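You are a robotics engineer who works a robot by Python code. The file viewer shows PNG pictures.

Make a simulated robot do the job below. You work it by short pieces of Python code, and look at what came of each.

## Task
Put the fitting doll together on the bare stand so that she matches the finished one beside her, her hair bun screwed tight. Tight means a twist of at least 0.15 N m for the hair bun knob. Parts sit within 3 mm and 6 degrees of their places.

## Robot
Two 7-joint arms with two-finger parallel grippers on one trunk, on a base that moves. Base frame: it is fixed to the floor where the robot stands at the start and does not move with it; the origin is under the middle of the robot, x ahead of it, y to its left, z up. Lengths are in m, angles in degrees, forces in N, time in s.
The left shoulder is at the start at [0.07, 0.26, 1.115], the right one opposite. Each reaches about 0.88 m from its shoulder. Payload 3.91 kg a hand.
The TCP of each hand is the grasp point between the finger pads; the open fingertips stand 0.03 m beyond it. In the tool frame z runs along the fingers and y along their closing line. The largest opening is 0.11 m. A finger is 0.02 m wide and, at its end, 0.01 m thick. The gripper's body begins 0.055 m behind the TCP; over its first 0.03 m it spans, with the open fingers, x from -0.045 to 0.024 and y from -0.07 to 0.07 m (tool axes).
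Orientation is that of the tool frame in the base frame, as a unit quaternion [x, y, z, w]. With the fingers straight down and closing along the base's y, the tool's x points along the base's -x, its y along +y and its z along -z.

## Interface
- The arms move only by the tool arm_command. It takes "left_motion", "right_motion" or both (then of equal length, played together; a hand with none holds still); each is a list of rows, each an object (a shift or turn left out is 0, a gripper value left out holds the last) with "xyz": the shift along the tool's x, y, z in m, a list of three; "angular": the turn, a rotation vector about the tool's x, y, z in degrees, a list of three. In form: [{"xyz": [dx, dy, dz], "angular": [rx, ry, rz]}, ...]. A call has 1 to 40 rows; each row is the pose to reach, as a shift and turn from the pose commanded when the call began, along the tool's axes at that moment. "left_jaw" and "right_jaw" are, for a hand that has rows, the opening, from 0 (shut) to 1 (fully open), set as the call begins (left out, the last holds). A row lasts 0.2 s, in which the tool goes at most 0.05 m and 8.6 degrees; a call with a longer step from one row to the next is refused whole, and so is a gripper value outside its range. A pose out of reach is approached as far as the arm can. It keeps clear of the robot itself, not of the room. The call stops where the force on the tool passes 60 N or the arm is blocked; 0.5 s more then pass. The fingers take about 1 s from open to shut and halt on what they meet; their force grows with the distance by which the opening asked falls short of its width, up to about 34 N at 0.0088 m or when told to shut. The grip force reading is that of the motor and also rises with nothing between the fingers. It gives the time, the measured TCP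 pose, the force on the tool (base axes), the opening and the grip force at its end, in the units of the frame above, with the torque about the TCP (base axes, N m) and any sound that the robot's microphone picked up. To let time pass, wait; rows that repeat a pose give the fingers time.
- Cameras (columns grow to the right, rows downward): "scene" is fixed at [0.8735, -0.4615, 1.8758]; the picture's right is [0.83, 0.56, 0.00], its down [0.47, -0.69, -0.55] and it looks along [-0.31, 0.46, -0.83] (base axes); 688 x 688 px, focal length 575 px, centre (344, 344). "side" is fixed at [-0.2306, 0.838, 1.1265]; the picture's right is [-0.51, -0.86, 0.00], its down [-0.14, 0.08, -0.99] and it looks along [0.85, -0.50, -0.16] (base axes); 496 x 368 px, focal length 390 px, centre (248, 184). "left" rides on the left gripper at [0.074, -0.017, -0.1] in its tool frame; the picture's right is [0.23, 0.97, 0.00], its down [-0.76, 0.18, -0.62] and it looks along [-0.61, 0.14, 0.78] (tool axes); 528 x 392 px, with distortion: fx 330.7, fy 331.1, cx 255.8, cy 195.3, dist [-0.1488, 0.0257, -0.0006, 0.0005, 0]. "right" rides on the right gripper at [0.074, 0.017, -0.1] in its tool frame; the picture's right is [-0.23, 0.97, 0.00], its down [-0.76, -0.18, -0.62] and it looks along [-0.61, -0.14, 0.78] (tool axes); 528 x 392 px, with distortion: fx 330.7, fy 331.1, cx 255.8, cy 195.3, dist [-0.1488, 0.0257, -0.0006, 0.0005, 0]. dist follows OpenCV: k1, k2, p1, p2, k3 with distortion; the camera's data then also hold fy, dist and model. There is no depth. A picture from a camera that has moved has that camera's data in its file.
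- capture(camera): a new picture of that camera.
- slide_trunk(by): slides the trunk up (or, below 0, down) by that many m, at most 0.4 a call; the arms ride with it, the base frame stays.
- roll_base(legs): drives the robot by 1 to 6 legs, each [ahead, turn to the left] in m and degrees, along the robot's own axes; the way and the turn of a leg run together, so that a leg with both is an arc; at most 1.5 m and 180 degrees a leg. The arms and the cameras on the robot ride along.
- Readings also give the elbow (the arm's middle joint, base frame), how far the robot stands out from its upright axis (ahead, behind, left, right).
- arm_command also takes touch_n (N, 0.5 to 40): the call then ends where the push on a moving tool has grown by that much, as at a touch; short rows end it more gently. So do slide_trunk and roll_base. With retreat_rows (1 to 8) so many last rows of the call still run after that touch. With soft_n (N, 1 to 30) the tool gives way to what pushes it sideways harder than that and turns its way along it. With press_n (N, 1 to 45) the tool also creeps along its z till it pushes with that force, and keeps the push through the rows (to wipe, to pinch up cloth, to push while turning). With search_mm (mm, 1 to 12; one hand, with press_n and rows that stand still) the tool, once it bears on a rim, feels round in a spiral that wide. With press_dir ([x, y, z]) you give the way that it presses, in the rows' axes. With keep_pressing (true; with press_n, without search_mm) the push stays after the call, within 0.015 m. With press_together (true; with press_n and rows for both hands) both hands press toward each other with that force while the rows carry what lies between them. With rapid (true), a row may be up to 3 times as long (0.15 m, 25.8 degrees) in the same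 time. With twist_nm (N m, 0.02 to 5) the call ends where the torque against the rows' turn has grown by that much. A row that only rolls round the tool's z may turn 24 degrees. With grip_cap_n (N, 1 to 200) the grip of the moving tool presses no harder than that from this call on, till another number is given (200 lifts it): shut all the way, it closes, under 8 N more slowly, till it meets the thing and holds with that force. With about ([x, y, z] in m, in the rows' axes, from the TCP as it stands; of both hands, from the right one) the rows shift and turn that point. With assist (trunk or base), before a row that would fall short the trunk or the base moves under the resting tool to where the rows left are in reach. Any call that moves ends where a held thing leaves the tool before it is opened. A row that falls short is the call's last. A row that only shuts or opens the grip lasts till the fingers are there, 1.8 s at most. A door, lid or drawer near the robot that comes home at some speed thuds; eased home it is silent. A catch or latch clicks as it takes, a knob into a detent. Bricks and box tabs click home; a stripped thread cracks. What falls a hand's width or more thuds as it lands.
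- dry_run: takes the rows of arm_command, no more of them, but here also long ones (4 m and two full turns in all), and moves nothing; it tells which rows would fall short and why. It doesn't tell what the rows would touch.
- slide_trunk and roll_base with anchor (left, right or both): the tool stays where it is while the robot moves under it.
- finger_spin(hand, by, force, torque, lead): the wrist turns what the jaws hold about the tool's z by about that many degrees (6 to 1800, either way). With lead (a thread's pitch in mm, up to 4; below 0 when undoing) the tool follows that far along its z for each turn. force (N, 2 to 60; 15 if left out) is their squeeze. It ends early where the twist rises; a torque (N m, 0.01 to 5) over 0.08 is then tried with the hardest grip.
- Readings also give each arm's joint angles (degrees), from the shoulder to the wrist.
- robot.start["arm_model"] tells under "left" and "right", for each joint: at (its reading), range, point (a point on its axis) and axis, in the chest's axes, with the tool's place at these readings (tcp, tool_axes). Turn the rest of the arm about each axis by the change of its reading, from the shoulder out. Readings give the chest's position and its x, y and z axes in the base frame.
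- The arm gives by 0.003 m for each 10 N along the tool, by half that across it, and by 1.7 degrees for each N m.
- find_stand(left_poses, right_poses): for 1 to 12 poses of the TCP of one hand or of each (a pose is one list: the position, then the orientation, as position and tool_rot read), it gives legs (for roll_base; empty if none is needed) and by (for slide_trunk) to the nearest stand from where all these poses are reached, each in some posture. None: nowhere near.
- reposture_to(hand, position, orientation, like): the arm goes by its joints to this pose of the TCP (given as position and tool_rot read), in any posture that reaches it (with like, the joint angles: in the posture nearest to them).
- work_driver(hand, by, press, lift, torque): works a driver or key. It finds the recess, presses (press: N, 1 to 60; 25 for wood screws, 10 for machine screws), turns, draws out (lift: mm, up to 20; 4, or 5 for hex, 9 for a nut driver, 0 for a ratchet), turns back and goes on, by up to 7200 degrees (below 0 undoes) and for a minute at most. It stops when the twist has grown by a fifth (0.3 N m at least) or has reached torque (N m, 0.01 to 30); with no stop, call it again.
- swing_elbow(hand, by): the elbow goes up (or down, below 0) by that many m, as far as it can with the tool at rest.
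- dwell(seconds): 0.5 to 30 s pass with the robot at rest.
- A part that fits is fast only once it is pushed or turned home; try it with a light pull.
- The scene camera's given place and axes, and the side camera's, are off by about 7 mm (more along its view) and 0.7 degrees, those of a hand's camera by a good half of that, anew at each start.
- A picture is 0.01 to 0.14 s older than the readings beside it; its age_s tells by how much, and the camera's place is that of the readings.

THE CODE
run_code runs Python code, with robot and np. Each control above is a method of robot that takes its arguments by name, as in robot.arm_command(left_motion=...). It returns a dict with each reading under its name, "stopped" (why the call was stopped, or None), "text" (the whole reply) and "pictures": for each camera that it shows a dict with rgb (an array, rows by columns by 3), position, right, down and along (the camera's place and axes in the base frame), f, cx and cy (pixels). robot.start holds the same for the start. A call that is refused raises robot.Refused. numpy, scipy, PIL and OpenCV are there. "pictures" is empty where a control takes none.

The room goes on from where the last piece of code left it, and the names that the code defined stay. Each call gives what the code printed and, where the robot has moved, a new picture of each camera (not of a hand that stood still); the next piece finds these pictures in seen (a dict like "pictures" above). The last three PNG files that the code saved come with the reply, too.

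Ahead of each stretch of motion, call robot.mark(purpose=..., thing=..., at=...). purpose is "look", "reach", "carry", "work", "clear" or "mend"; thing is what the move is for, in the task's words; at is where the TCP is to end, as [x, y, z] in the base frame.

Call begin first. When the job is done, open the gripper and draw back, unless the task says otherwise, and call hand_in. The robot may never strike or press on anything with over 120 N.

Request:
begin()

```text
The code runs in /workdir/runs/start0.
time_s: 0.0
left_position: [0.5573, 0.3423, 1.0905]
left_tool_rot: [0.0, 1.0, 0.0, 0.0]
left_wrist_force: [-0.1, 0.5, 0.3]
left_ft_torque: [0.01, -0.01, 0.0]
left_grip_width: 0.1099
left_gripper_force: 0.1
left_joint angles: [134.9, 29.6, -128.9, 81.9, -83.7, 39.2, 131.0]
left_elbow: [0.3258, 0.4269, 1.3449]
right_position: [0.3136, -0.053, 1.129]
right_tool_rot: [0.0, 1.0, 0.001, 0.001]
right_wrist_force: [0.2, 0.0, 0.5]
right_ft_torque: [0.0, 0.03, 0.0]
right_grip_width: 0.1099
right_gripper_force: 0.1
right_joint angles: [131.0, 10.5, -73.9, 122.8, -83.6, 45.9, -148.9]
right_elbow: [0.3467, -0.3022, 1.3716]
trunk travel left (down, up): [-0.625, 0.315]
robot x, y, heading: [0.0003, -0.0008, -0.4]
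stands out: [0.612, 0.284, 0.511, 0.375]
chest position: [-0.0003, 0.0007, 1.1158]
chest axes: [[1.0, 0.0, -0.0002], [0.0, 1.0, -0.0001], [0.0002, 0.0001, 1.0]]
at 0 s; pictures: scene, right, left, side
```

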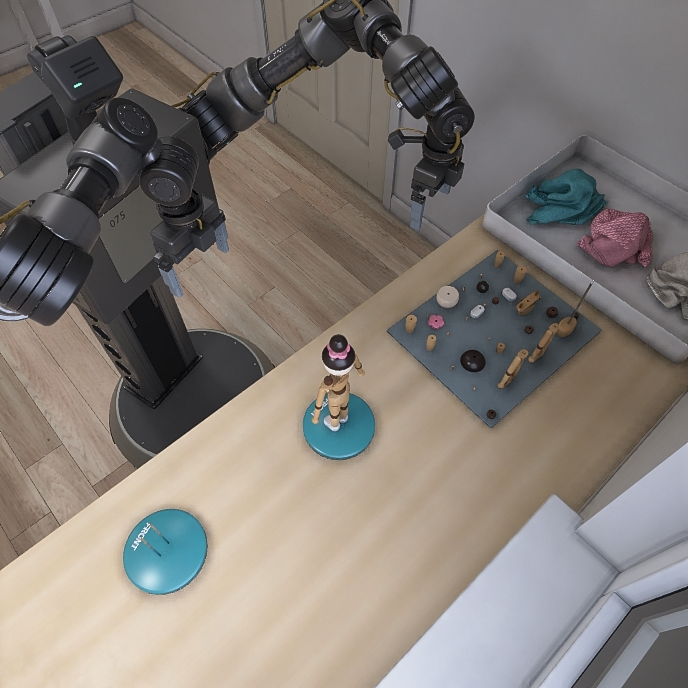

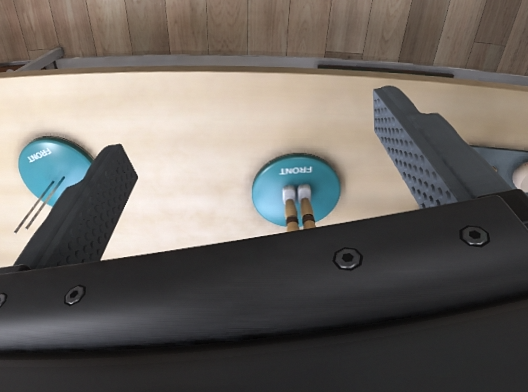

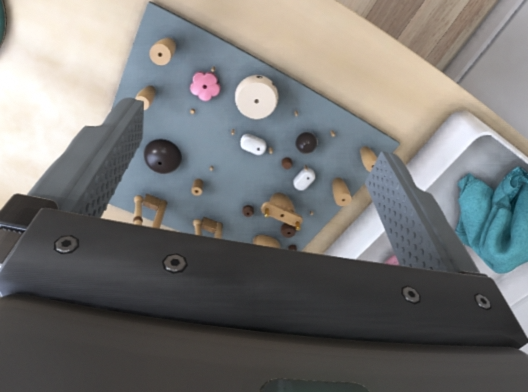

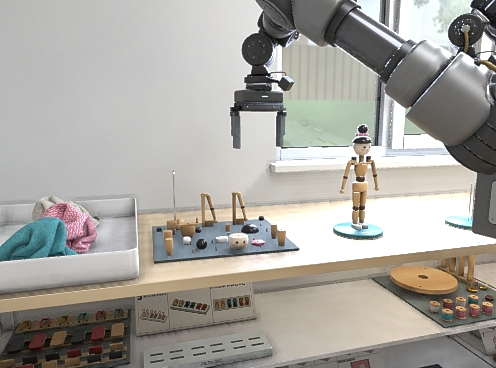

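```python
import cv2, json
from PIL import Image
print(robot.start.keys())
P=robot.start['pictures']
for k,v in P.items():
    print(k,{a:(b if a!='rgb' else b.shape) for a,b in v.items()})
def crop(pic,x0,y0,x1,y1,s,name):
    im=pic['rgb'] if isinstance(pic,dict) else pic
    c=im[y0:y1,x0:x1]
    c=cv2.resize(c,None,fx=s,fy=s,interpolation=cv2.INTER_CUBIC)
    Image.fromarray(c).save(name)
crop(P['scene'],380,240,610,440,5,'a.png')
crop(P['scene'],290,320,390,470,7,'b.png')
crop(P['side'],140,110,400,280,5,'c.png')
print(robot.start['arm_model'])
```

```text
dict_keys(['stopped', 'text', 'time_s', 'left_position', 'left_tool_rot', 'left_wrist_force', 'left_ft_torque', 'left_grip_width', 'left_gripper_force', 'left_joint angles', 'left_elbow', 'right_position', 'right_tool_rot', 'right_wrist_force', 'right_ft_torque', 'right_grip_width', 'right_gripper_force', 'right_joint angles', 'right_elbow', 'trunk travel left (down, up)', 'robot x, y, heading', 'stands out', 'chest position', 'chest axes', 'pictures', 'arm_model'])
scene {'position': array([ 0.8735, -0.4615,  1.8758]), 'right': array([0.8288, 0.5596, 0.    ]), 'down': array([ 0.4667, -0.6913, -0.5516]), 'along': array([-0.3086,  0.4572, -0.8341]), 'f': 575.1, 'cx': 344.0, 'cy': 344.0, 'age_s': 0.018, 'rgb': (688, 688, 3)}
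right {'position': array([ 0.2376, -0.0345,  1.2288]), 'right': array([ 0.2279,  0.9737, -0.0012]), 'down': array([ 0.7617, -0.1774,  0.6231]), 'along': array([ 0.6065, -0.1429, -0.7821]), 'f': 330.7, 'cx': 255.8, 'cy': 195.3, 'fy': 331.1, 'dist': array([-0.1488,  0.0257, -0.0006,  0.0005,  0.    ]), 'model': 'radial', 'age_s': 0.028, 'rgb': (392, 528, 3)}
left {'position': array([0.4847, 0.3259, 1.1914]), 'right': array([-2.283e-01,  9.736e-01, -4.000e-04]), 'down': array([0.7616, 0.1788, 0.6229]), 'along': array([ 0.6065,  0.1419, -0.7823]), 'f': 330.7, 'cx': 255.8, 'cy': 195.3, 'fy': 331.1, 'dist': array([-0.1488,  0.0257, -0.0006,  0.0005,  0.    ]), 'model': 'radial', 'age_s': 0.05, 'rgb': (392, 528, 3)}
side {'position': array([-0.2306,  0.838 ,  1.1265]), 'right': array([-0.5079, -0.8614,  0.    ]), 'down': array([-0.1382,  0.0815, -0.9871]), 'along': array([ 0.8503, -0.5013, -0.1604]), 'f': 390.2, 'cx': 248.0, 'cy': 184.0, 'age_s': 0.022, 'rgb': (368, 496, 3)}
{'left': {'at': [134.86, 29.65, -128.95, 81.87, -83.65, 39.16, 130.98], 'range': [[-66.0, 170.0], [-23.0, 147.0], [-147.0, 147.0], [2.0, 144.0], [-84.0, 84.0], [-115.0, 115.0], [-172.0, 172.0]], 'point': [[0.0698, 0.1877, 0.0001], [0.0698, 0.26, 0.0001], [0.1397, 0.3162, 0.0697], [0.3251, 0.4262, 0.2267], [0.5256, 0.3053, 0.2264], [0.5577, 0.3423, 0.1663], [0.5577, 0.3423, 0.1113]], 'axis': [[0.0, -1.0, -0.0001], [-0.7055, -0.0001, 0.7087], [-0.6159, -0.4946, -0.6132], [0.3283, 0.5464, -0.7705], [-0.5084, -0.5852, -0.6317], [-0.7549, 0.6559, -0.0001], [-0.0002, -0.0001, 1.0]], 'slides': [False, False, False, False, False, False, False], 'tcp': [0.5578, 0.3423, -0.0237], 'tool_axes': [[-1.0, 0.0, -0.0002], [0.0, 1.0, 0.0001], [0.0002, 0.0001, -1.0]]}, 'right': {'at': [131.03, 10.51, -73.87, 122.82, -83.65, 45.89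, -148.92], 'range': [[-66.0, 170.0], [-23.0, 147.0], [-147.0, 147.0], [2.0, 144.0], [-84.0, 84.0], [-115.0, 115.0], [-172.0, 172.0]], 'point': [[0.0698, -0.1879, 0.0001], [0.0698, -0.2603, 0.0001], [0.154, -0.281, 0.0733], [0.3489, -0.3, 0.2544], [0.2643, -0.0818, 0.2588], [0.312, -0.053, 0.2049], [0.3121, -0.053, 0.1499]], 'axis': [[0.0, -1.0, -0.0001], [0.6565, 0.0001, -0.7543], [0.7416, -0.1825, 0.6455], [-0.6689, -0.2732, 0.6913], [0.596, 0.3586, 0.7184], [-0.5154, 0.8569, -0.0001], [0.0006, 0.0003, -1.0]], 'slides': [False, False, False, False, False, False, False], 'tcp': [0.3122, -0.053, 0.0149], 'tool_axes': [[-1.0, 0.001, -0.0006], [0.001, 1.0, 0.0003], [0.0006, 0.0003, -1.0]]}}
at 0 s; pictures: a.png, b.png, c.png
```

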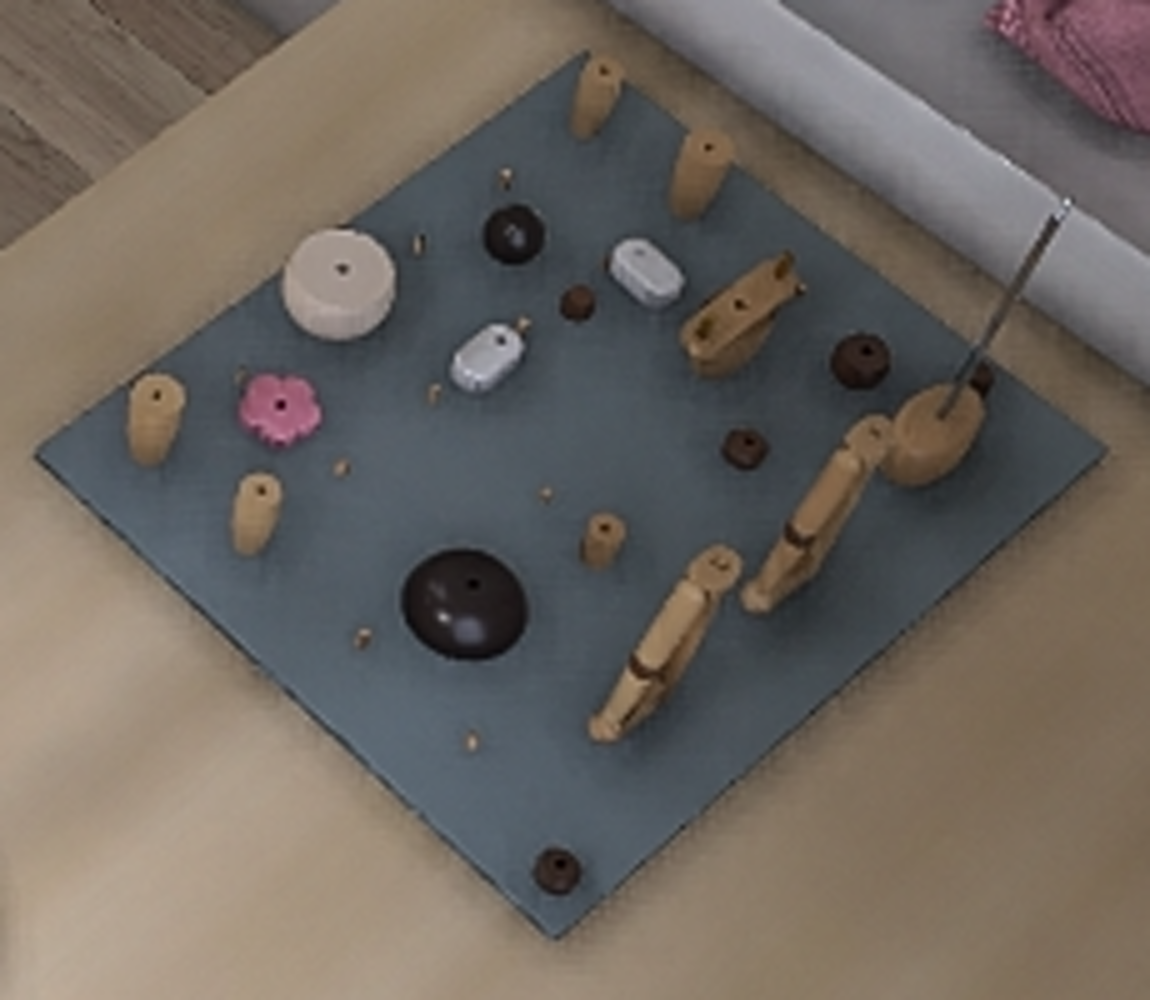

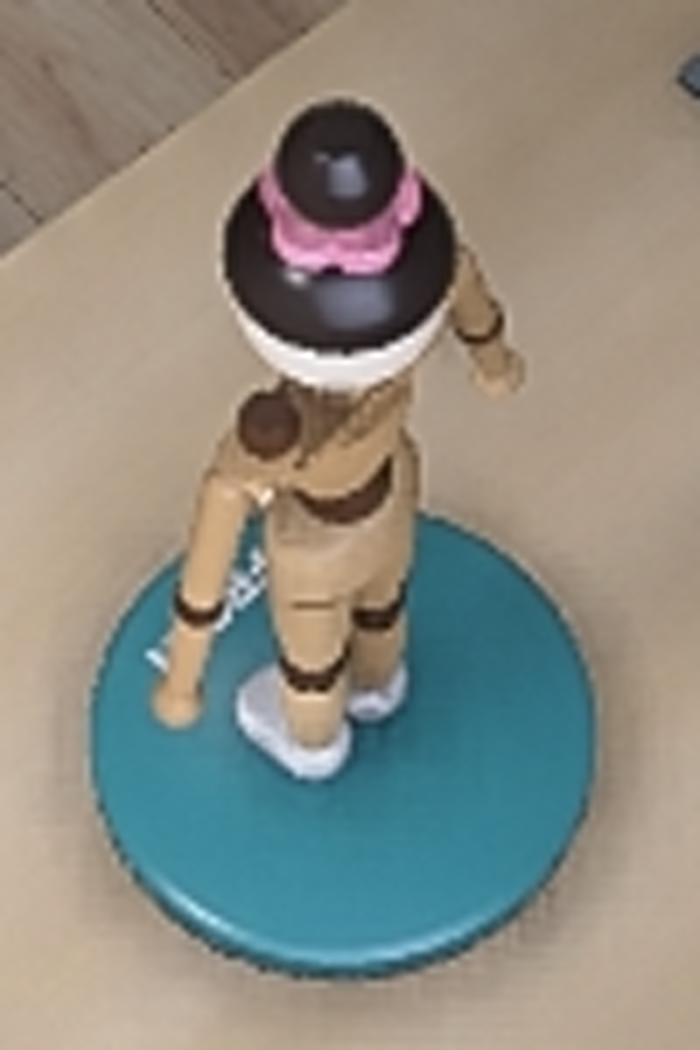

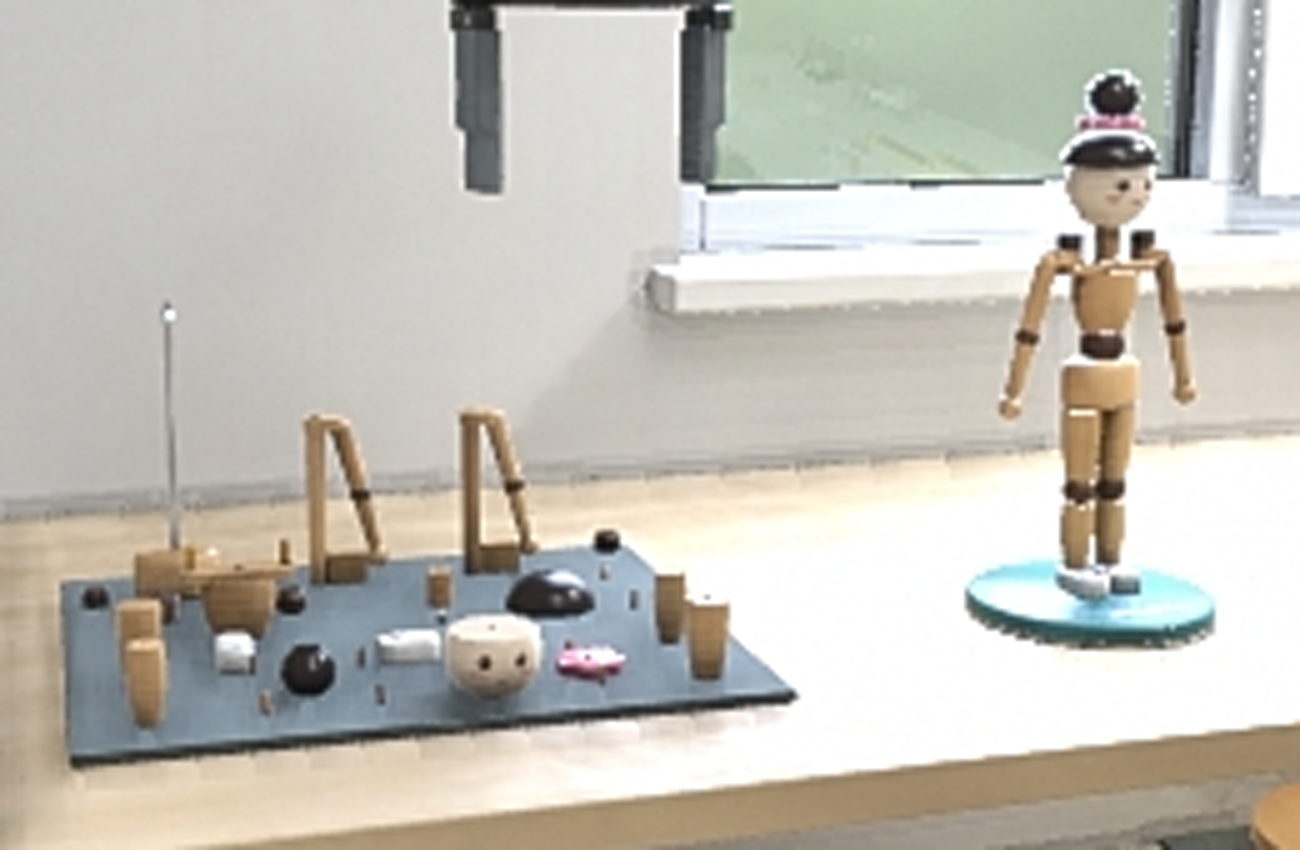

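```python
def cap(cam,n=1):
    ims=[];
    for i in range(n):
        r=robot.capture(camera=cam)
        p=r['pictures'][cam]; ims.append(p['rgb'].astype(np.float32))
    p=dict(p); p['rgb']=np.clip(np.mean(ims,0)+.5,0,255).astype(np.uint8); p['rgbf']=np.mean(ims,0)
    return p
r=robot.capture(camera='left'); print(r['text']); print(r.keys())
S0={c:cap(c,6) for c in ['scene','side','left','right']}
crop(S0['left'],100,0,420,270,4,'a.png')
crop(S0['side'],330,115,396,245,9,'b.png')
crop(S0['side'],145,160,305,270,8,'c.png')
```

```text
taken
dict_keys(['stopped', 'text', 'taken', 'pictures'])
at 0 s; pictures: a.png, b.png, c.png
```

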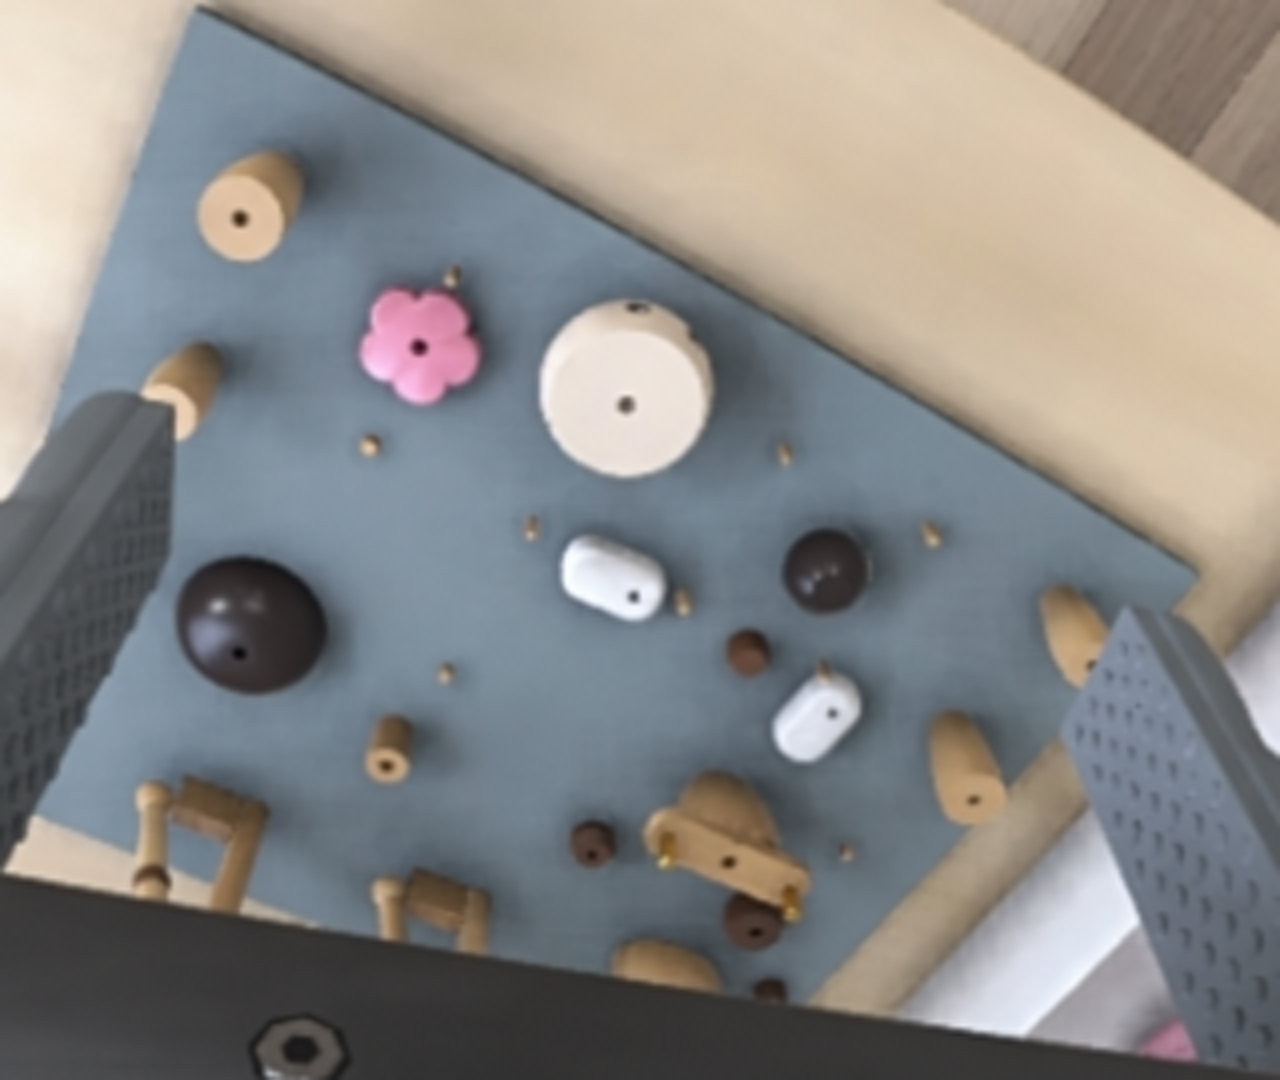

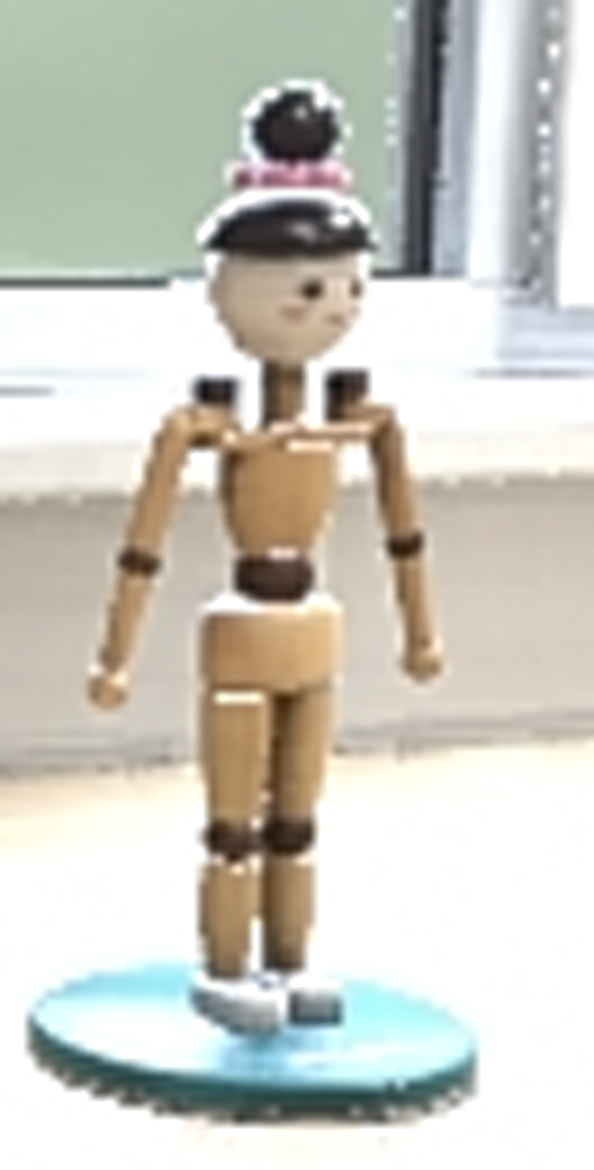

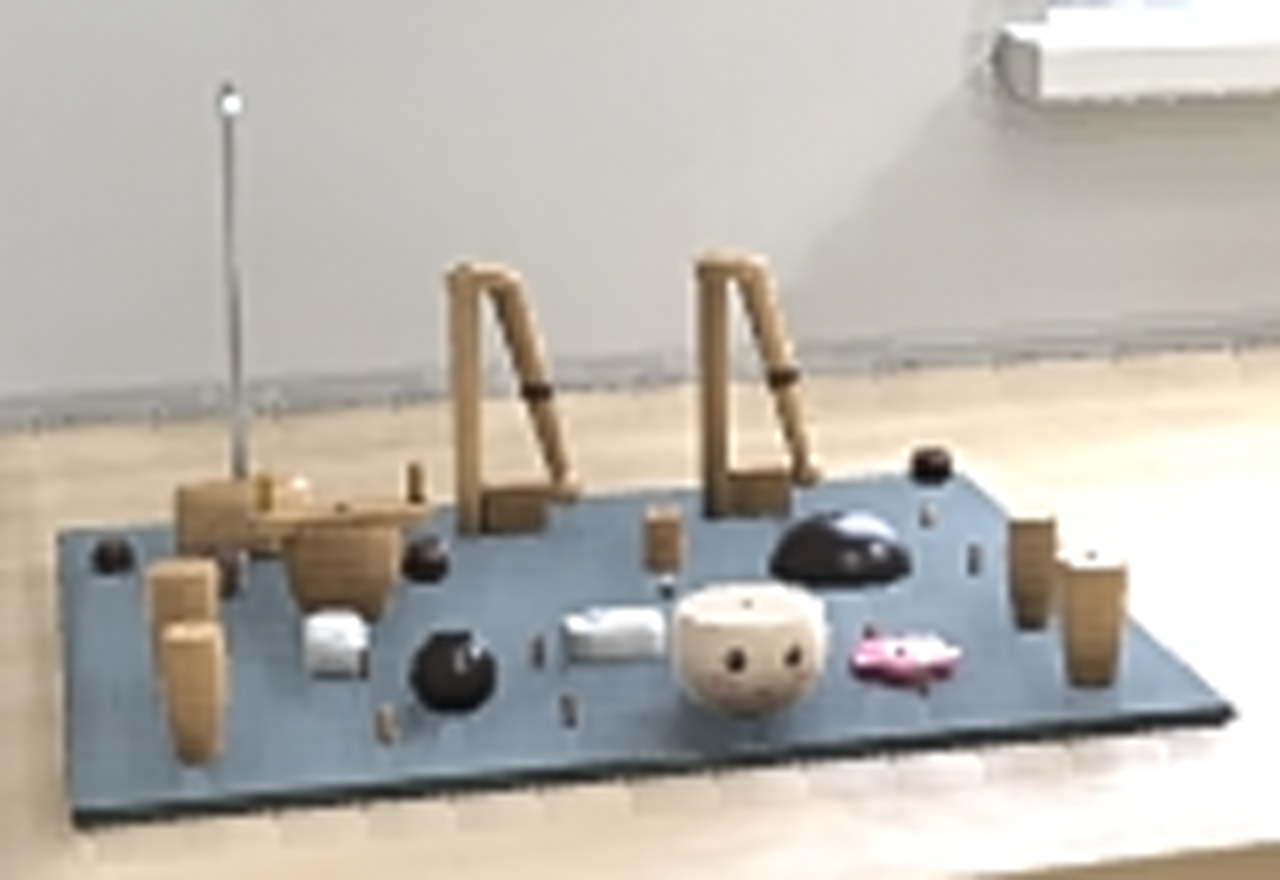

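```python
from scipy.spatial.transform import Rotation as Rot
from scipy.optimize import least_squares
np.set_printoptions(precision=4,suppress=True,linewidth=160)
def camR(p): return np.array([p['right'],p['down'],p['along']]).T
def Kd(p):
    K=np.array([[p['f'],0,p['cx']],[0,p.get('fy',p['f']),p['cy']],[0,0,1.]])
    return K,np.array(p.get('dist',np.zeros(5)),float)
def proj(p,X):
    X=np.atleast_2d(np.array(X,float)); c=(X-p['position'])@camR(p)
    K,d=Kd(p); x=c[:,0]/c[:,2]; y=c[:,1]/c[:,2]; r2=x*x+y*y
    k=1+d[0]*r2+d[1]*r2*r2+d[4]*r2**3
    xd=x*k+2*d[2]*x*y+d[3]*(r2+2*x*x); yd=y*k+d[2]*(r2+2*y*y)+2*d[3]*x*y
    return np.c_[K[0,0]*xd+K[0,2],K[1,1]*yd+K[1,2]]
def ray(p,uv):
    K,d=Kd(p)
    n=cv2.undistortPointsIter(np.array(uv,float).reshape(-1,1,2),K,d,None,None,(3,50,1e-10)).reshape(-1,2)
    v=np.c_[n,np.ones(len(n))]@camR(p).T
    v/=np.linalg.norm(v,axis=1)[:,None]
    return v[0] if len(v)==1 else v
def onz(p,uv,z):
    v=ray(p,uv); return p['position']+v*((z-p['position'][2])/v[...,2])[...,None]
def tri(obs):
    A=np.zeros((3,3));b=np.zeros(3)
    for p,uv in obs:
        v=ray(p,uv);M=np.eye(3)-np.outer(v,v);A+=M;b+=M@p['position']
    X=np.linalg.solve(A,b)
    return X,[np.round(proj(p,X)[0]-uv,1) for p,uv in obs]
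def c2p(x,y,x0,y0,s): return np.array([x0+(x+.5)/s-.5,y0+(y+.5)/s-.5])
sc=lambda x,y:c2p(x,y,380,240,5); lf=lambda x,y:c2p(x,y,100,0,4); sd=lambda x,y:c2p(x,y,145,160,8)
pts={'matA':((37,455),(200,8),(1235,708)),'matB':((587,50),(1198,573),(75,812)),
'thighA':((157,395),(240,218),(1092,555)),'flower':((281,405),(420,347),(900,652)),'head':((342,268),(626,404),(748,602)),
'hair':((473,584),(239,653),None),'neck':((605,527),(386,766),(663,511)),'shoeA':((501,340),(633,596),None),'shoeB':((640,252),(832,713),None),
'chest':((739,304),(728,862),(342,508)),'thighB':((709,147),(973,800),(183,565)),'shinB':((604,71),(1091,665),(193,628)),'kneeA':((748,441),(591,855),None),'waist':((867,351),(755,932),None),
'bun':((514,235),(826,571),(454,671)),'capA':((578,300),(748,655),None),'rodtip':((1068,203),None,(229,88)),'matC':((556,938),None,(960,470)),'matD':((1107,452),None,(60,535)),
'kneeB':((560,863),None,(931,452)),'shinA':((261,490),None,(1032,519))}
for k,(a,b,c) in pts.items():
    o=[(S0['scene'],sc(*a))]
    if b: o.append((S0['left'],lf(*b)))
    if c: o.append((S0['side'],sd(*c)))
    print(k,*tri(o))
crop(S0['scene'],115,500,220,605,9,'a.png')
crop(S0['right'],0,120,130,250,7,'b.png')
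crop(S0['right'],240,140,350,240,8,'c.png')
```

```text
matA [0.5458 0.2208 0.7973] [array([5.3, 0.4]), array([-1.3, -8.4]), array([ 1.5, -0.2])]
matB [0.6448 0.5755 0.7999] [array([2.8, 2.6]), array([ 7. , -3.9]), array([ 2.2, -1.4])]
thighA [0.5869 0.2488 0.844 ] [array([5.2, 0.3]), array([-0.1, -8.2]), array([ 1.7, -0.6])]
flower [0.6259 0.2988 0.8088] [array([4.6, 0.4]), array([ 1.6, -6.4]), array([ 1.9, -0.8])]
head [0.6183 0.3609 0.8379] [array([4.3, 0.7]), array([ 3. , -6.4]), array([ 2.1, -1. ])]
hair [0.7394 0.2511 0.8243] [array([ 2.8, -0.9]), array([-2.4, -3.9])]
neck [0.7757 0.3101 0.8235] [array([ 3.4, -0.4]), array([ 1.5, -3.2]), array([ 1.7, -0.4])]
shoeA [0.689  0.3739 0.8272] [array([ 1.9, -0.9]), array([-1.9, -3.1])]
shoeB [0.7182 0.4509 0.8304] [array([ 0.7, -0.4]), array([-0.7, -1. ])]
chest [0.7755 0.4369 0.8429] [array([2.7, 0.7]), array([ 3.9, -2.6]), array([ 2.1, -0.7])]
thighB [0.7269 0.5115 0.8452] [array([2.8, 1.5]), array([ 5.3, -2.9]), array([ 2.4, -0.9])]
shinB [0.6664 0.5291 0.8429] [array([3.3, 1.9]), array([ 6.4, -4. ]), array([ 2.6, -1.1])]
kneeA [0.8041 0.3863 0.8231] [array([ 1.1, -0.7]), array([-1. , -1.5])]
waist [0.8276 0.4578 0.8266] [array([ 0.2, -0.1]), array([-0.2, -0.2])]
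bun [0.6693 0.4413 0.8138] [array([3.5, 1. ]), array([ 4.2, -4.4]), array([ 2.3, -1. ])]
capA [0.7062 0.4177 0.8221] [array([ 1.3, -0.8]), array([-1.4, -2.1])]
rodtip [0.8729 0.4434 0.9783] [array([ 1. , -0.9]), array([0.6, 0.5])]
matC [0.8423 0.1339 0.7983] [array([ 2.9, -1.3]), array([1.7, 0.7])]
matD [0.9409 0.4933 0.7977] [array([ 1.1, -0.8]), array([0.7, 0.5])]
kneeB [0.8288 0.1576 0.8121] [array([ 2.6, -1.2]), array([1.6, 0.7])]
shinA [0.6419 0.2342 0.8377] [array([ 2.6, -1.1]), array([2. , 0.8])]
at 0 s; pictures: a.png, b.png, c.png
```

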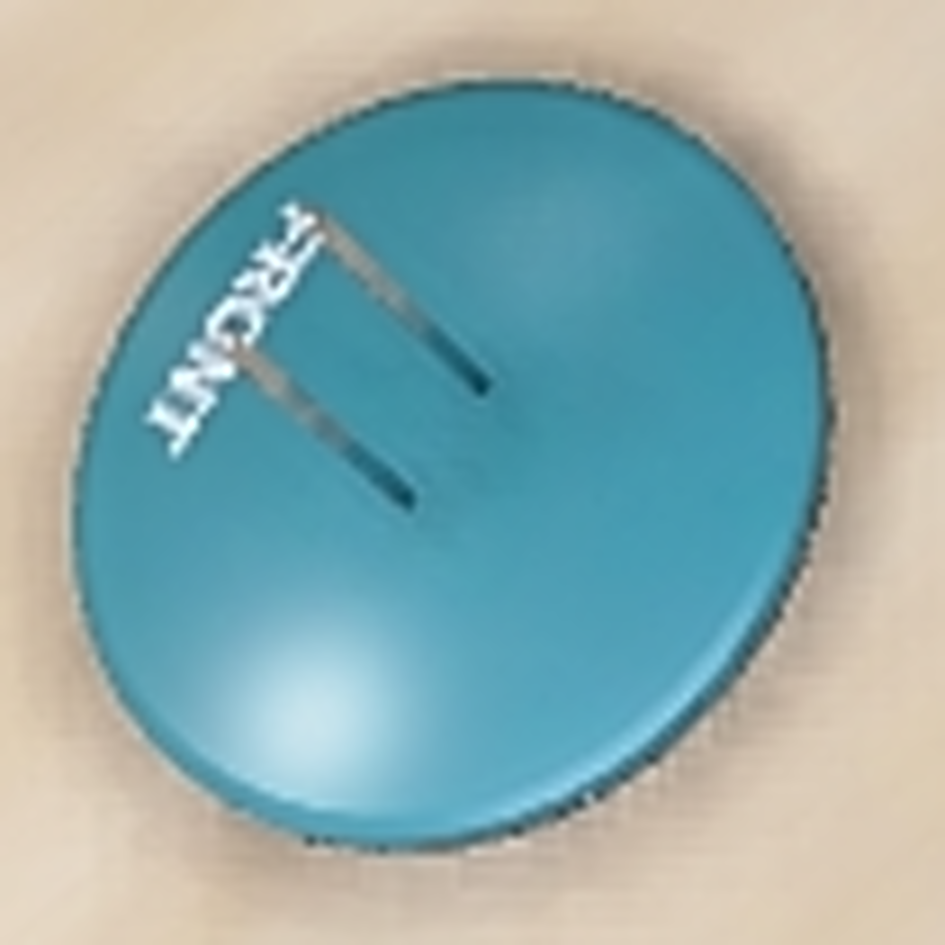

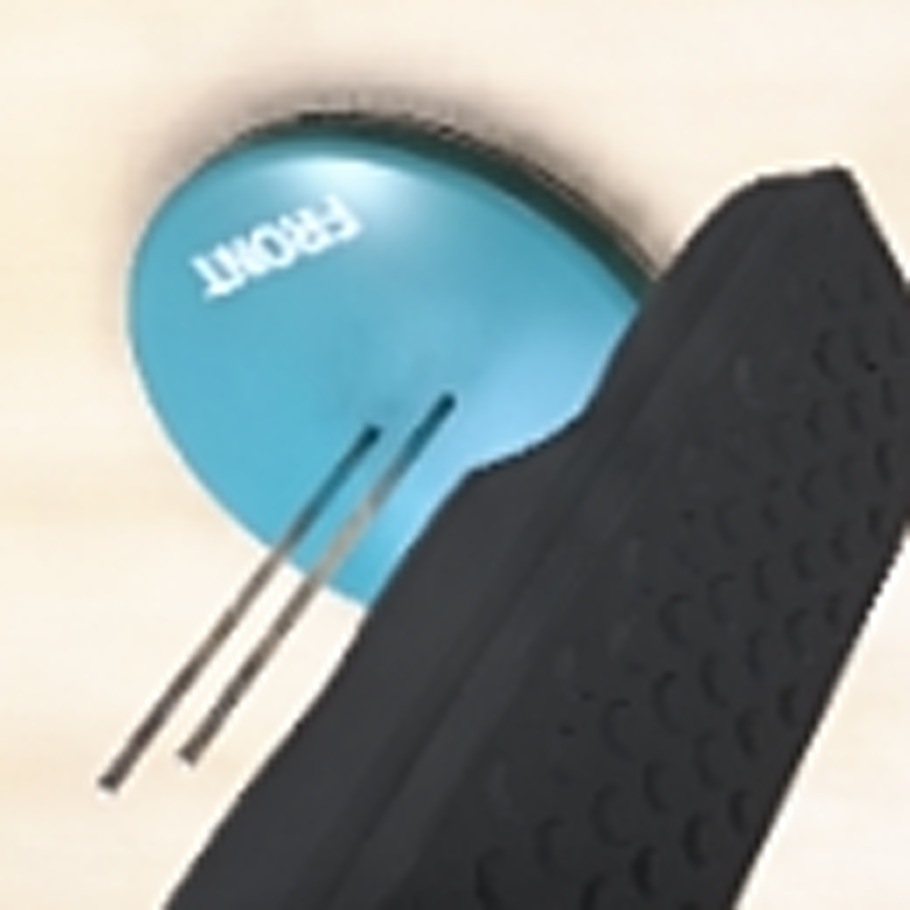

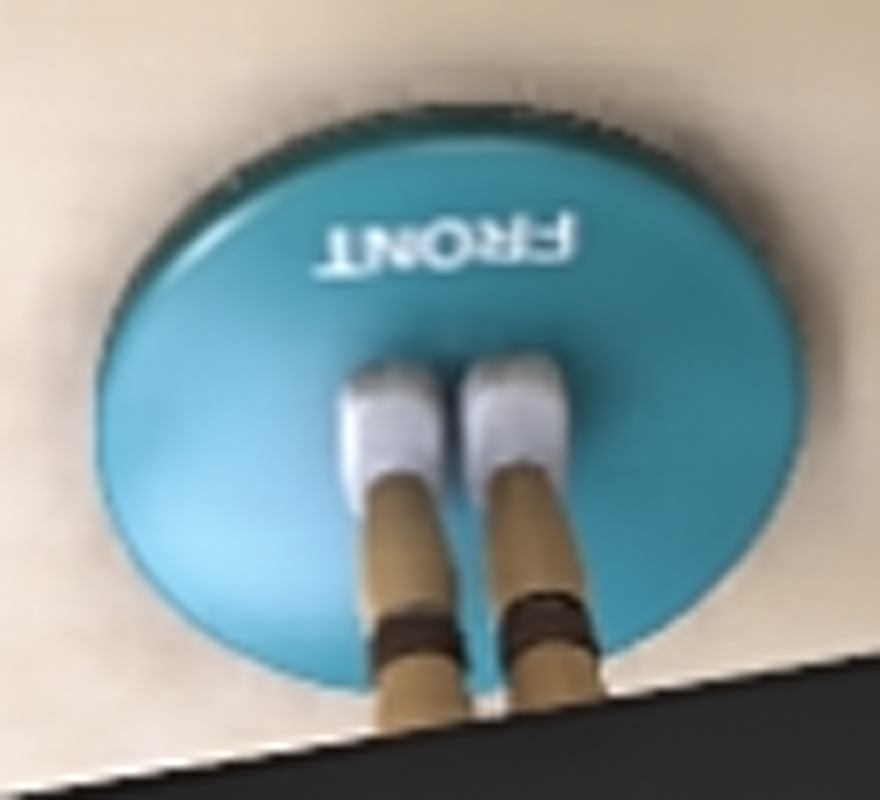

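```python
s2=lambda x,y:c2p(x,y,115,500,9); r2=lambda x,y:c2p(x,y,0,120,7); r3=lambda x,y:c2p(x,y,240,140,8); s3=lambda x,y:c2p(x,y,290,320,7); d3=lambda x,y:c2p(x,y,330,115,9)
OBS={}
for k,(a,b,c) in pts.items():
    o=[('scene',sc(*a))]
    if b: o.append(('left',lf(*b)))
    if c: o.append(('side',sd(*c)))
    OBS[k]=o
OBS['rodLb']=[('scene',s2(483,387)),('right',r2(449,401))]
OBS['rodRb']=[('scene',s2(409,503)),('right',r2(373,432))]
OBS['rodLt']=[('scene',s2(315,218)),('right',r2(188,758))]
OBS['rodRt']=[('scene',s2(236,346)),('right',r2(108,785))]
OBS['dbun']=[('scene',s3(340,165)),('side',d3(295,125))]
OBS['dhandR']=[('scene',s3(178,702)),('side',d3(422,662))]
OBS['dhandL']=[('scene',s3(498,372)),('side',d3(107,688))]
OBS['dcapR']=[('scene',s3(268,423)),('side',d3(347,383))]
def adj(p,x):
    q=dict(p); R=Rot.from_rotvec(x[3:6]).as_matrix()@camR(p)
    q['position']=p['position']+x[:3]; q['right'],q['down'],q['along']=R.T
    return q
cams=['scene','side','left','right']
sig={'scene':(.005,.008),'side':(.005,.008),'left':(.003,.004),'right':(.003,.004)}
keys=list(OBS)
X0=np.array([tri([(S0[c],uv) for c,uv in OBS[k]])[0] for k in keys])
def res(x):
    C={c:adj(S0[c],x[6*i:6*i+6]) for i,c in enumerate(cams)}
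    X=x[24:].reshape(-1,3); r=[]
    for k,Xk in zip(keys,X):
        for c,uv in OBS[k]: r+=list((proj(C[c],Xk)[0]-uv)/.4)
    for i,c in enumerate(cams): r+=list(x[6*i:6*i+3]/sig[c][0])+list(x[6*i+3:6*i+6]/sig[c][1])
    zz=[X[keys.index(k)][2] for k in ['matA','matB','matC','matD']]
    r+=list((np.array(zz)-np.mean(zz))/.0005)
    for a,b in [('rodLb','rodLt'),('rodRb','rodRt')]: r+=list((X[keys.index(a)][:2]-X[keys.index(b)][:2])/.0005)
    return np.array(r)
s=least_squares(res,np.r_[np.zeros(24),X0.ravel()],loss='soft_l1')
print(s.x[:24].reshape(4,6), np.sqrt(np.mean(s.fun**2)))
C0={c:adj(S0[c],s.x[6*i:6*i+6]) for i,c in enumerate(cams)}
W=dict(zip(keys,s.x[24:].reshape(-1,3)))
for k in keys: print(k,W[k],[np.round(proj(C0[c],W[k])[0]-uv,1) for c,uv in OBS[k]])
```

```text
[[ 0.0016  0.001   0.0009 -0.0095 -0.0098 -0.0123]
 [-0.0037  0.0016 -0.0012  0.0042  0.0045 -0.0038]
 [-0.0029 -0.0046  0.0019  0.001   0.0015 -0.003 ]
 [ 0.0054  0.0019 -0.0017  0.0007  0.0002  0.0035]] 0.45832610532164536
matA [0.5531 0.2144 0.7836] [array([-0.1, -0.7]), array([-0.2,  0.1]), array([-0.1,  0.1])]
matB [0.658  0.5754 0.7838] [array([-0.8,  0.4]), array([0.1, 0.2]), array([-0.2,  0. ])]
thighA [0.5965 0.2416 0.8301] [array([0.3, 0. ]), array([ 0. , -0.1]), array([ 0.1, -0.1])]
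flower [0.637  0.2924 0.7934] [array([0.2, 0.1]), array([ 0.1, -0.1]), array([ 0.2, -0.1])]
head [0.6298 0.3563 0.8226] [array([ 0.2, -0.1]), array([-0., -0.]), array([0.1, 0.1])]
hair [0.7551 0.2458 0.8061] [array([ 0.1, -0. ]), array([-0. , -0.1])]
neck [0.7911 0.3029 0.8087] [array([0.2, 0. ]), array([ 0. , -0.2]), array([ 0.1, -0.2])]
shoeA [0.7058 0.3765 0.8003] [array([ 0., -0.]), array([-0., -0.])]
shoeB [0.7375 0.459  0.8   ] [array([-0.3,  0.2]), array([0.1, 0.2])]
chest [0.7921 0.4329 0.828 ] [array([0.1, 0.1]), array([ 0.1, -0.1]), array([ 0.1, -0.2])]
thighB [0.7424 0.5099 0.8302] [array([-0. , -0.1]), array([-0.,  0.]), array([-0.,  0.])]
shinB [0.6802 0.5282 0.828 ] [array([-0. , -0.1]), array([-0.,  0.]), array([0. , 0.1])]
kneeA [0.8245 0.3872 0.8001] [array([ 0.1, -0.1]), array([-0. , -0.1])]
waist [0.8501 0.4628 0.8016] [array([-0.1,  0.1]), array([0.1, 0.1])]
bun [0.6828 0.4386 0.7977] [array([-0. , -0.2]), array([-0.1,  0.1]), array([0. , 0.2])]
capA [0.7245 0.4235 0.7927] [array([-0.,  0.]), array([0., 0.])]
rodtip [0.8935 0.4341 0.9687] [array([-0. ,  0.1]), array([-0.1, -0.1])]
matC [0.8579 0.1241 0.7839] [array([0., 0.]), array([0. , 0.4])]
matD [0.964  0.4853 0.7837] [array([ 0., -0.]), array([ 0. , -0.1])]
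kneeB [0.8448 0.1476 0.7993] [array([-0.,  0.]), array([-0., -0.])]
shinA [0.6579 0.2248 0.8257] [array([-0.1,  0. ]), array([-0.1, -0.1])]
rodLb [ 0.4659 -0.4155  0.7969] [array([ 0.2, -0. ]), array([-0.2, -0. ])]
rodRb [ 0.4692 -0.4406  0.7974] [array([ 0.2, -0. ]), array([-0.1,  0. ])]
rodLt [ 0.4659 -0.4155  0.9202] [array([-0.1,  0. ]), array([0.1, 0. ])]
rodRt [ 0.4692 -0.4405  0.9198] [array([-0.6, -0. ]), array([0.2, 0. ])]
dbun [ 0.5922 -0.0437  1.095 ] [array([-0.1,  0. ]), array([-0.2, -0. ])]
dhandR [ 0.5835 -0.1088  0.9115] [array([ 0., -0.]), array([0.1, 0. ])]
dhandL [0.6003 0.0214 0.9123] [array([ 0., -0.]), array([0.1, 0. ])]
dcapR [ 0.5884 -0.0704  1.0091] [array([ 0., -0.]), array([0., 0.])]
at 0 s; pictures: none, as the robot has not moved
```

```python
for uv in [(0,572),(140,468),(270,372),(400,277),(484,216)]:
    print('edge',onz(C0['scene'],uv,0.78))
for uv in [(376,688),(553,495),(580,515)]: print('sill',onz(C0['scene'],uv,0.9))
for uv in [(487,207),(583,135),(688,352)]: print('tray',onz(C0['scene'],uv,0.84))
for uv in [(110,415),(135,468),(200,330),(272,365)]: print('base',onz(C0['scene'],uv,0.2))
crop(S0['scene'],370,30,500,240,5,'a.png')
crop(S0['scene'],120,130,260,310,6,'b.png')
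crop(S0['side'],215,0,325,160,7,'c.png')
```

```text
edge [ 0.2415 -0.6203  0.78  ]
edge [ 0.3133 -0.3385  0.78  ]
edge [ 0.3953 -0.0207  0.78  ]
edge [0.4982 0.3686 0.78  ]
edge [0.579  0.6706 0.78  ]
sill [ 0.8994 -0.4072  0.9   ]
sill [1.0049 0.0051 0.9   ]
sill [ 1.0565 -0.0023  0.9   ]
tray [0.5876 0.6416 0.84  ]
tray [0.6884 1.0475 0.84  ]
tray [1.1339 0.484  0.84  ]
base [-0.19   -0.1973  0.2   ]
base [ 0.0034 -0.2823  0.2   ]
base [-0.1672  0.2121  0.2   ]
base [0.1307 0.2374 0.2   ]
at 0 s; pictures: a.png, b.png, c.png
```

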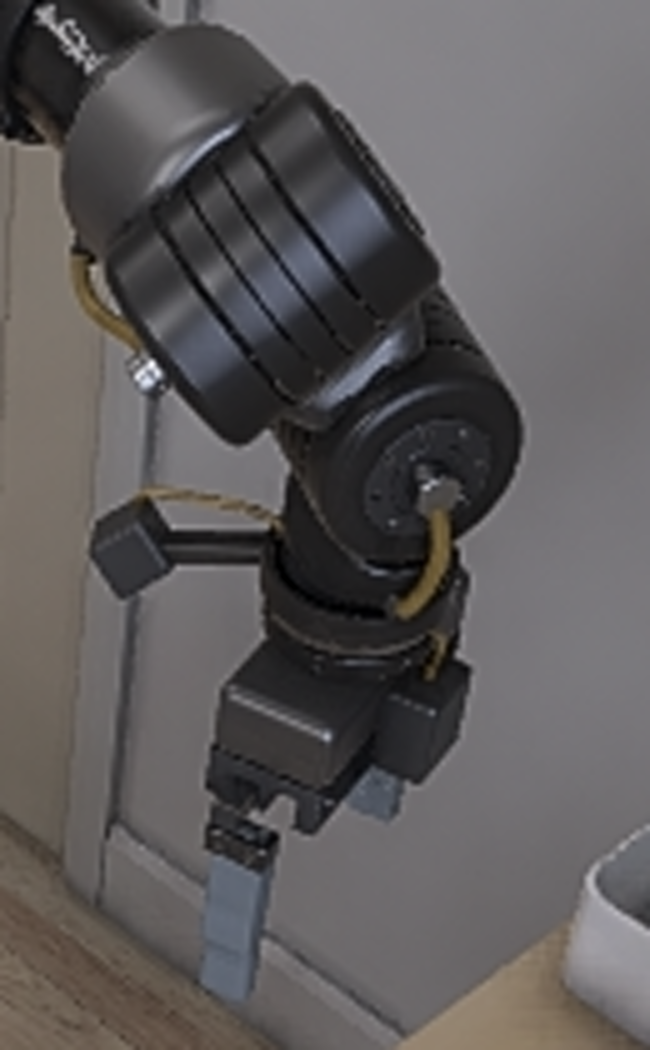

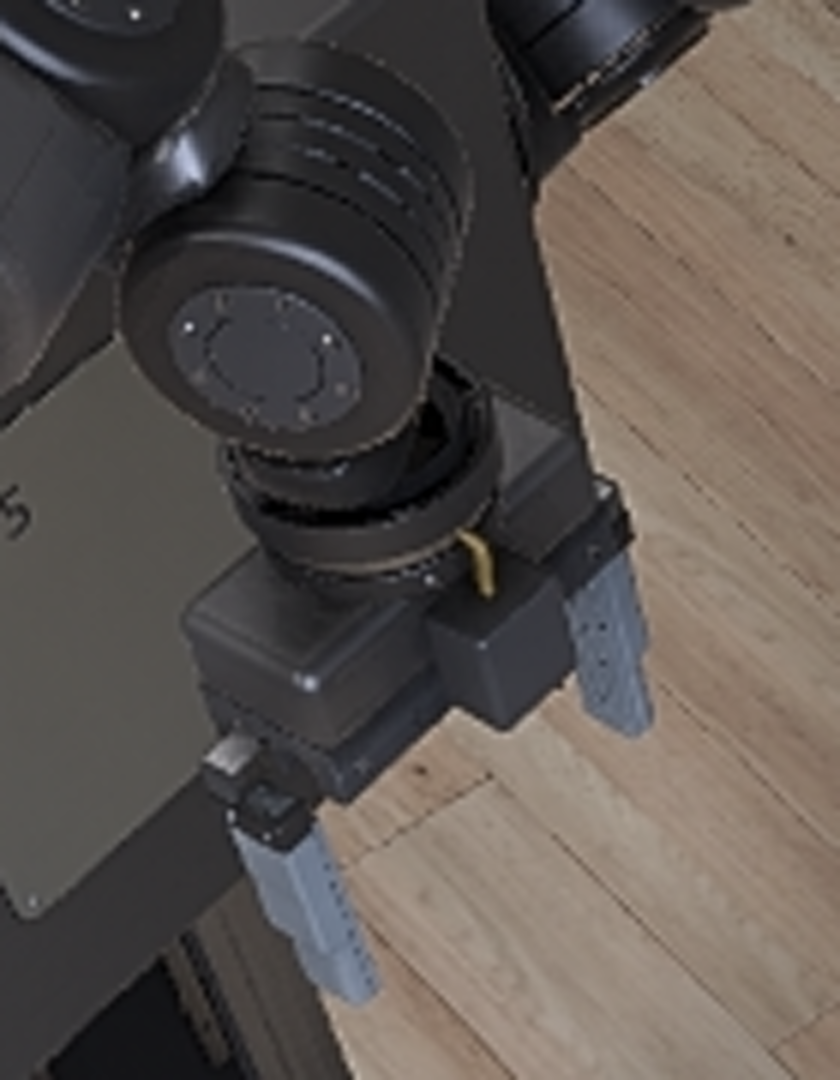

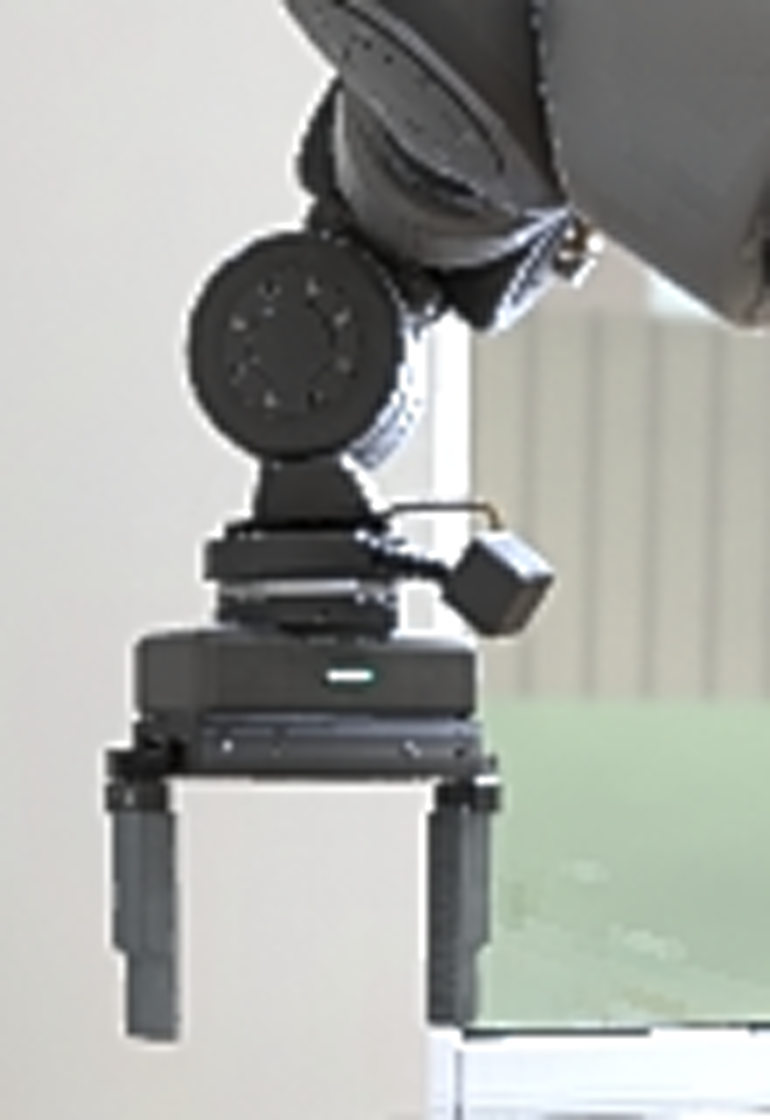

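```python
AM=robot.start['arm_model']
def rotm(ax,a):
    x,y,z=ax; c,s=np.cos(a),np.sin(a); C=1-c
    return np.array([[c+x*x*C,x*y*C-z*s,x*z*C+y*s],[y*x*C+z*s,c+y*y*C,y*z*C-x*s],[z*x*C-y*s,z*y*C+x*s,c+z*z*C]])
class Arm:
    def __init__(s,h):
        m=AM[h]; s.q0=np.radians(m['at']); s.lim=np.radians(m['range']); s.P=np.array(m['point']); s.A=np.array(m['axis']); s.A/=np.linalg.norm(s.A,axis=1)[:,None]
        s.t=np.array(m['tcp']); s.R=Rot.from_matrix(np.array(m['tool_axes']).T).as_matrix()
    def fk(s,q):
        R=np.eye(3);t=np.zeros(3);P=[];A=[]
        for i in range(7):
            P.append(R@s.P[i]+t);A.append(R@s.A[i])
            Ri=rotm(s.A[i],q[i]-s.q0[i]); t=t+R@(s.P[i]-Ri@s.P[i]); R=R@Ri
        return R@s.t+t,R@s.R,np.array(P),np.array(A)
    def ik(s,p,R,q,it=60,k=0.15):
        q=np.array(q,float); mid=s.lim.mean(1); half=(s.lim[:,1]-s.lim[:,0])/2
        for n in range(it):
            t,Rt,P,A=s.fk(q); e=np.r_[p-t,0.3*Rot.from_matrix(R@Rt.T).as_rotvec()]
            J=np.r_[np.cross(A,t-P).T,0.3*A.T]
            act=np.ones(7,bool)
            for _ in range(3):
                Ja=J*act; Ji=Ja.T@np.linalg.inv(Ja@Ja.T+1e-4*np.eye(6))
                u=(q-mid)/half; g=-(u**5)*k*(n<it-12)
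                dq=Ji@e+(np.eye(7)-Ji@Ja)@(g*act)
                dq*=min(1,0.3/(np.abs(dq).max()+1e-9))
                bad=((q+dq<s.lim[:,0])&(q<=s.lim[:,0]+1e-6))|((q+dq>s.lim[:,1])&(q>=s.lim[:,1]-1e-6))
                if not (bad&act).any(): break
                act&=~bad
            q=np.clip(q+dq,s.lim[:,0],s.lim[:,1])
        t,Rt,P,A=s.fk(q)
        return q,np.linalg.norm(p-t)+0.3*Rot.from_matrix(R@Rt.T).magnitude()
    def margin(s,q): return np.degrees(np.minimum(q-s.lim[:,0],s.lim[:,1]-q))
ARM={h:Arm(h) for h in AM}
def Rz(a): return rotm((0,0,1),np.radians(a))
def ori(psi,th):
    a,b=np.radians([psi,th])
    z=np.array([np.sin(b)*np.cos(a),np.sin(b)*np.sin(a),-np.cos(b)]); x=np.array([np.cos(b)*np.cos(a),np.cos(b)*np.sin(a),np.sin(b)])
    return np.array([x,np.cross(z,x),z]).T
a=ARM['left']
for q in [[0,0,0,2,0,0,0],[90,0,0,2,0,0,0],[90,0,-90,90,0,0,0]]:
    t,R,P,A=a.fk(np.radians(q)); print(q,t,'\n',P,'\n',A)
```

```text
[0, 0, 0, 2, 0, 0, 0] [ 0.0876  0.26   -0.8787] 
 [[ 0.0698  0.1877  0.0001]
 [ 0.0698  0.26    0.0001]
 [ 0.0698  0.2601 -0.1134]
 [ 0.101   0.2601 -0.3783]
 [ 0.0781  0.2601 -0.6113]
 [ 0.0808  0.26   -0.6888]
 [ 0.0828  0.26   -0.7437]] 
 [[ 0.     -1.     -0.0001]
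 [ 1.     -0.      0.0002]
 [-0.0002 -0.0001  1.    ]
 [ 0.     -1.     -0.    ]
 [ 0.9994 -0.      0.0351]
 [-0.     -1.     -0.0001]
 [-0.0351 -0.      0.9994]]
[90, 0, 0, 2, 0, 0, 0] [0.9486 0.2599 0.0179] 
 [[0.0698 0.1877 0.0001]
 [0.0698 0.26   0.0001]
 [0.1833 0.2601 0.0001]
 [0.4482 0.26   0.0313]
 [0.6812 0.26   0.0084]
 [0.7587 0.26   0.0111]
 [0.8137 0.26   0.0131]] 
 [[ 0.     -1.     -0.0001]
 [-0.0002 -0.0001  1.    ]
 [-1.      0.     -0.0002]
 [-0.0001 -1.     -0.0001]
 [-0.0351 -0.0001  0.9994]
 [-0.     -1.     -0.0001]
 [-0.9994  0.0001 -0.0351]]
[90, 0, -90, 90, 0, 0, 0] [ 0.4791 -0.2706  0.0001] 
 [[ 0.0698  0.1877  0.0001]
 [ 0.0698  0.26    0.0001]
 [ 0.1833  0.2601  0.0001]
 [ 0.4482  0.229   0.0002]
 [ 0.4792 -0.0031  0.0002]
 [ 0.4792 -0.0806  0.0001]
 [ 0.4792 -0.1356  0.0001]] 
 [[ 0.     -1.     -0.0001]
 [-0.0002 -0.0001  1.    ]
 [-1.      0.     -0.0002]
 [ 0.0002  0.0001 -1.    ]
 [-1.      0.     -0.0002]
 [ 0.0002  0.0001 -1.    ]
 [ 0.0001  1.      0.0001]]
at 0 s; pictures: none, as the robot has not moved
```

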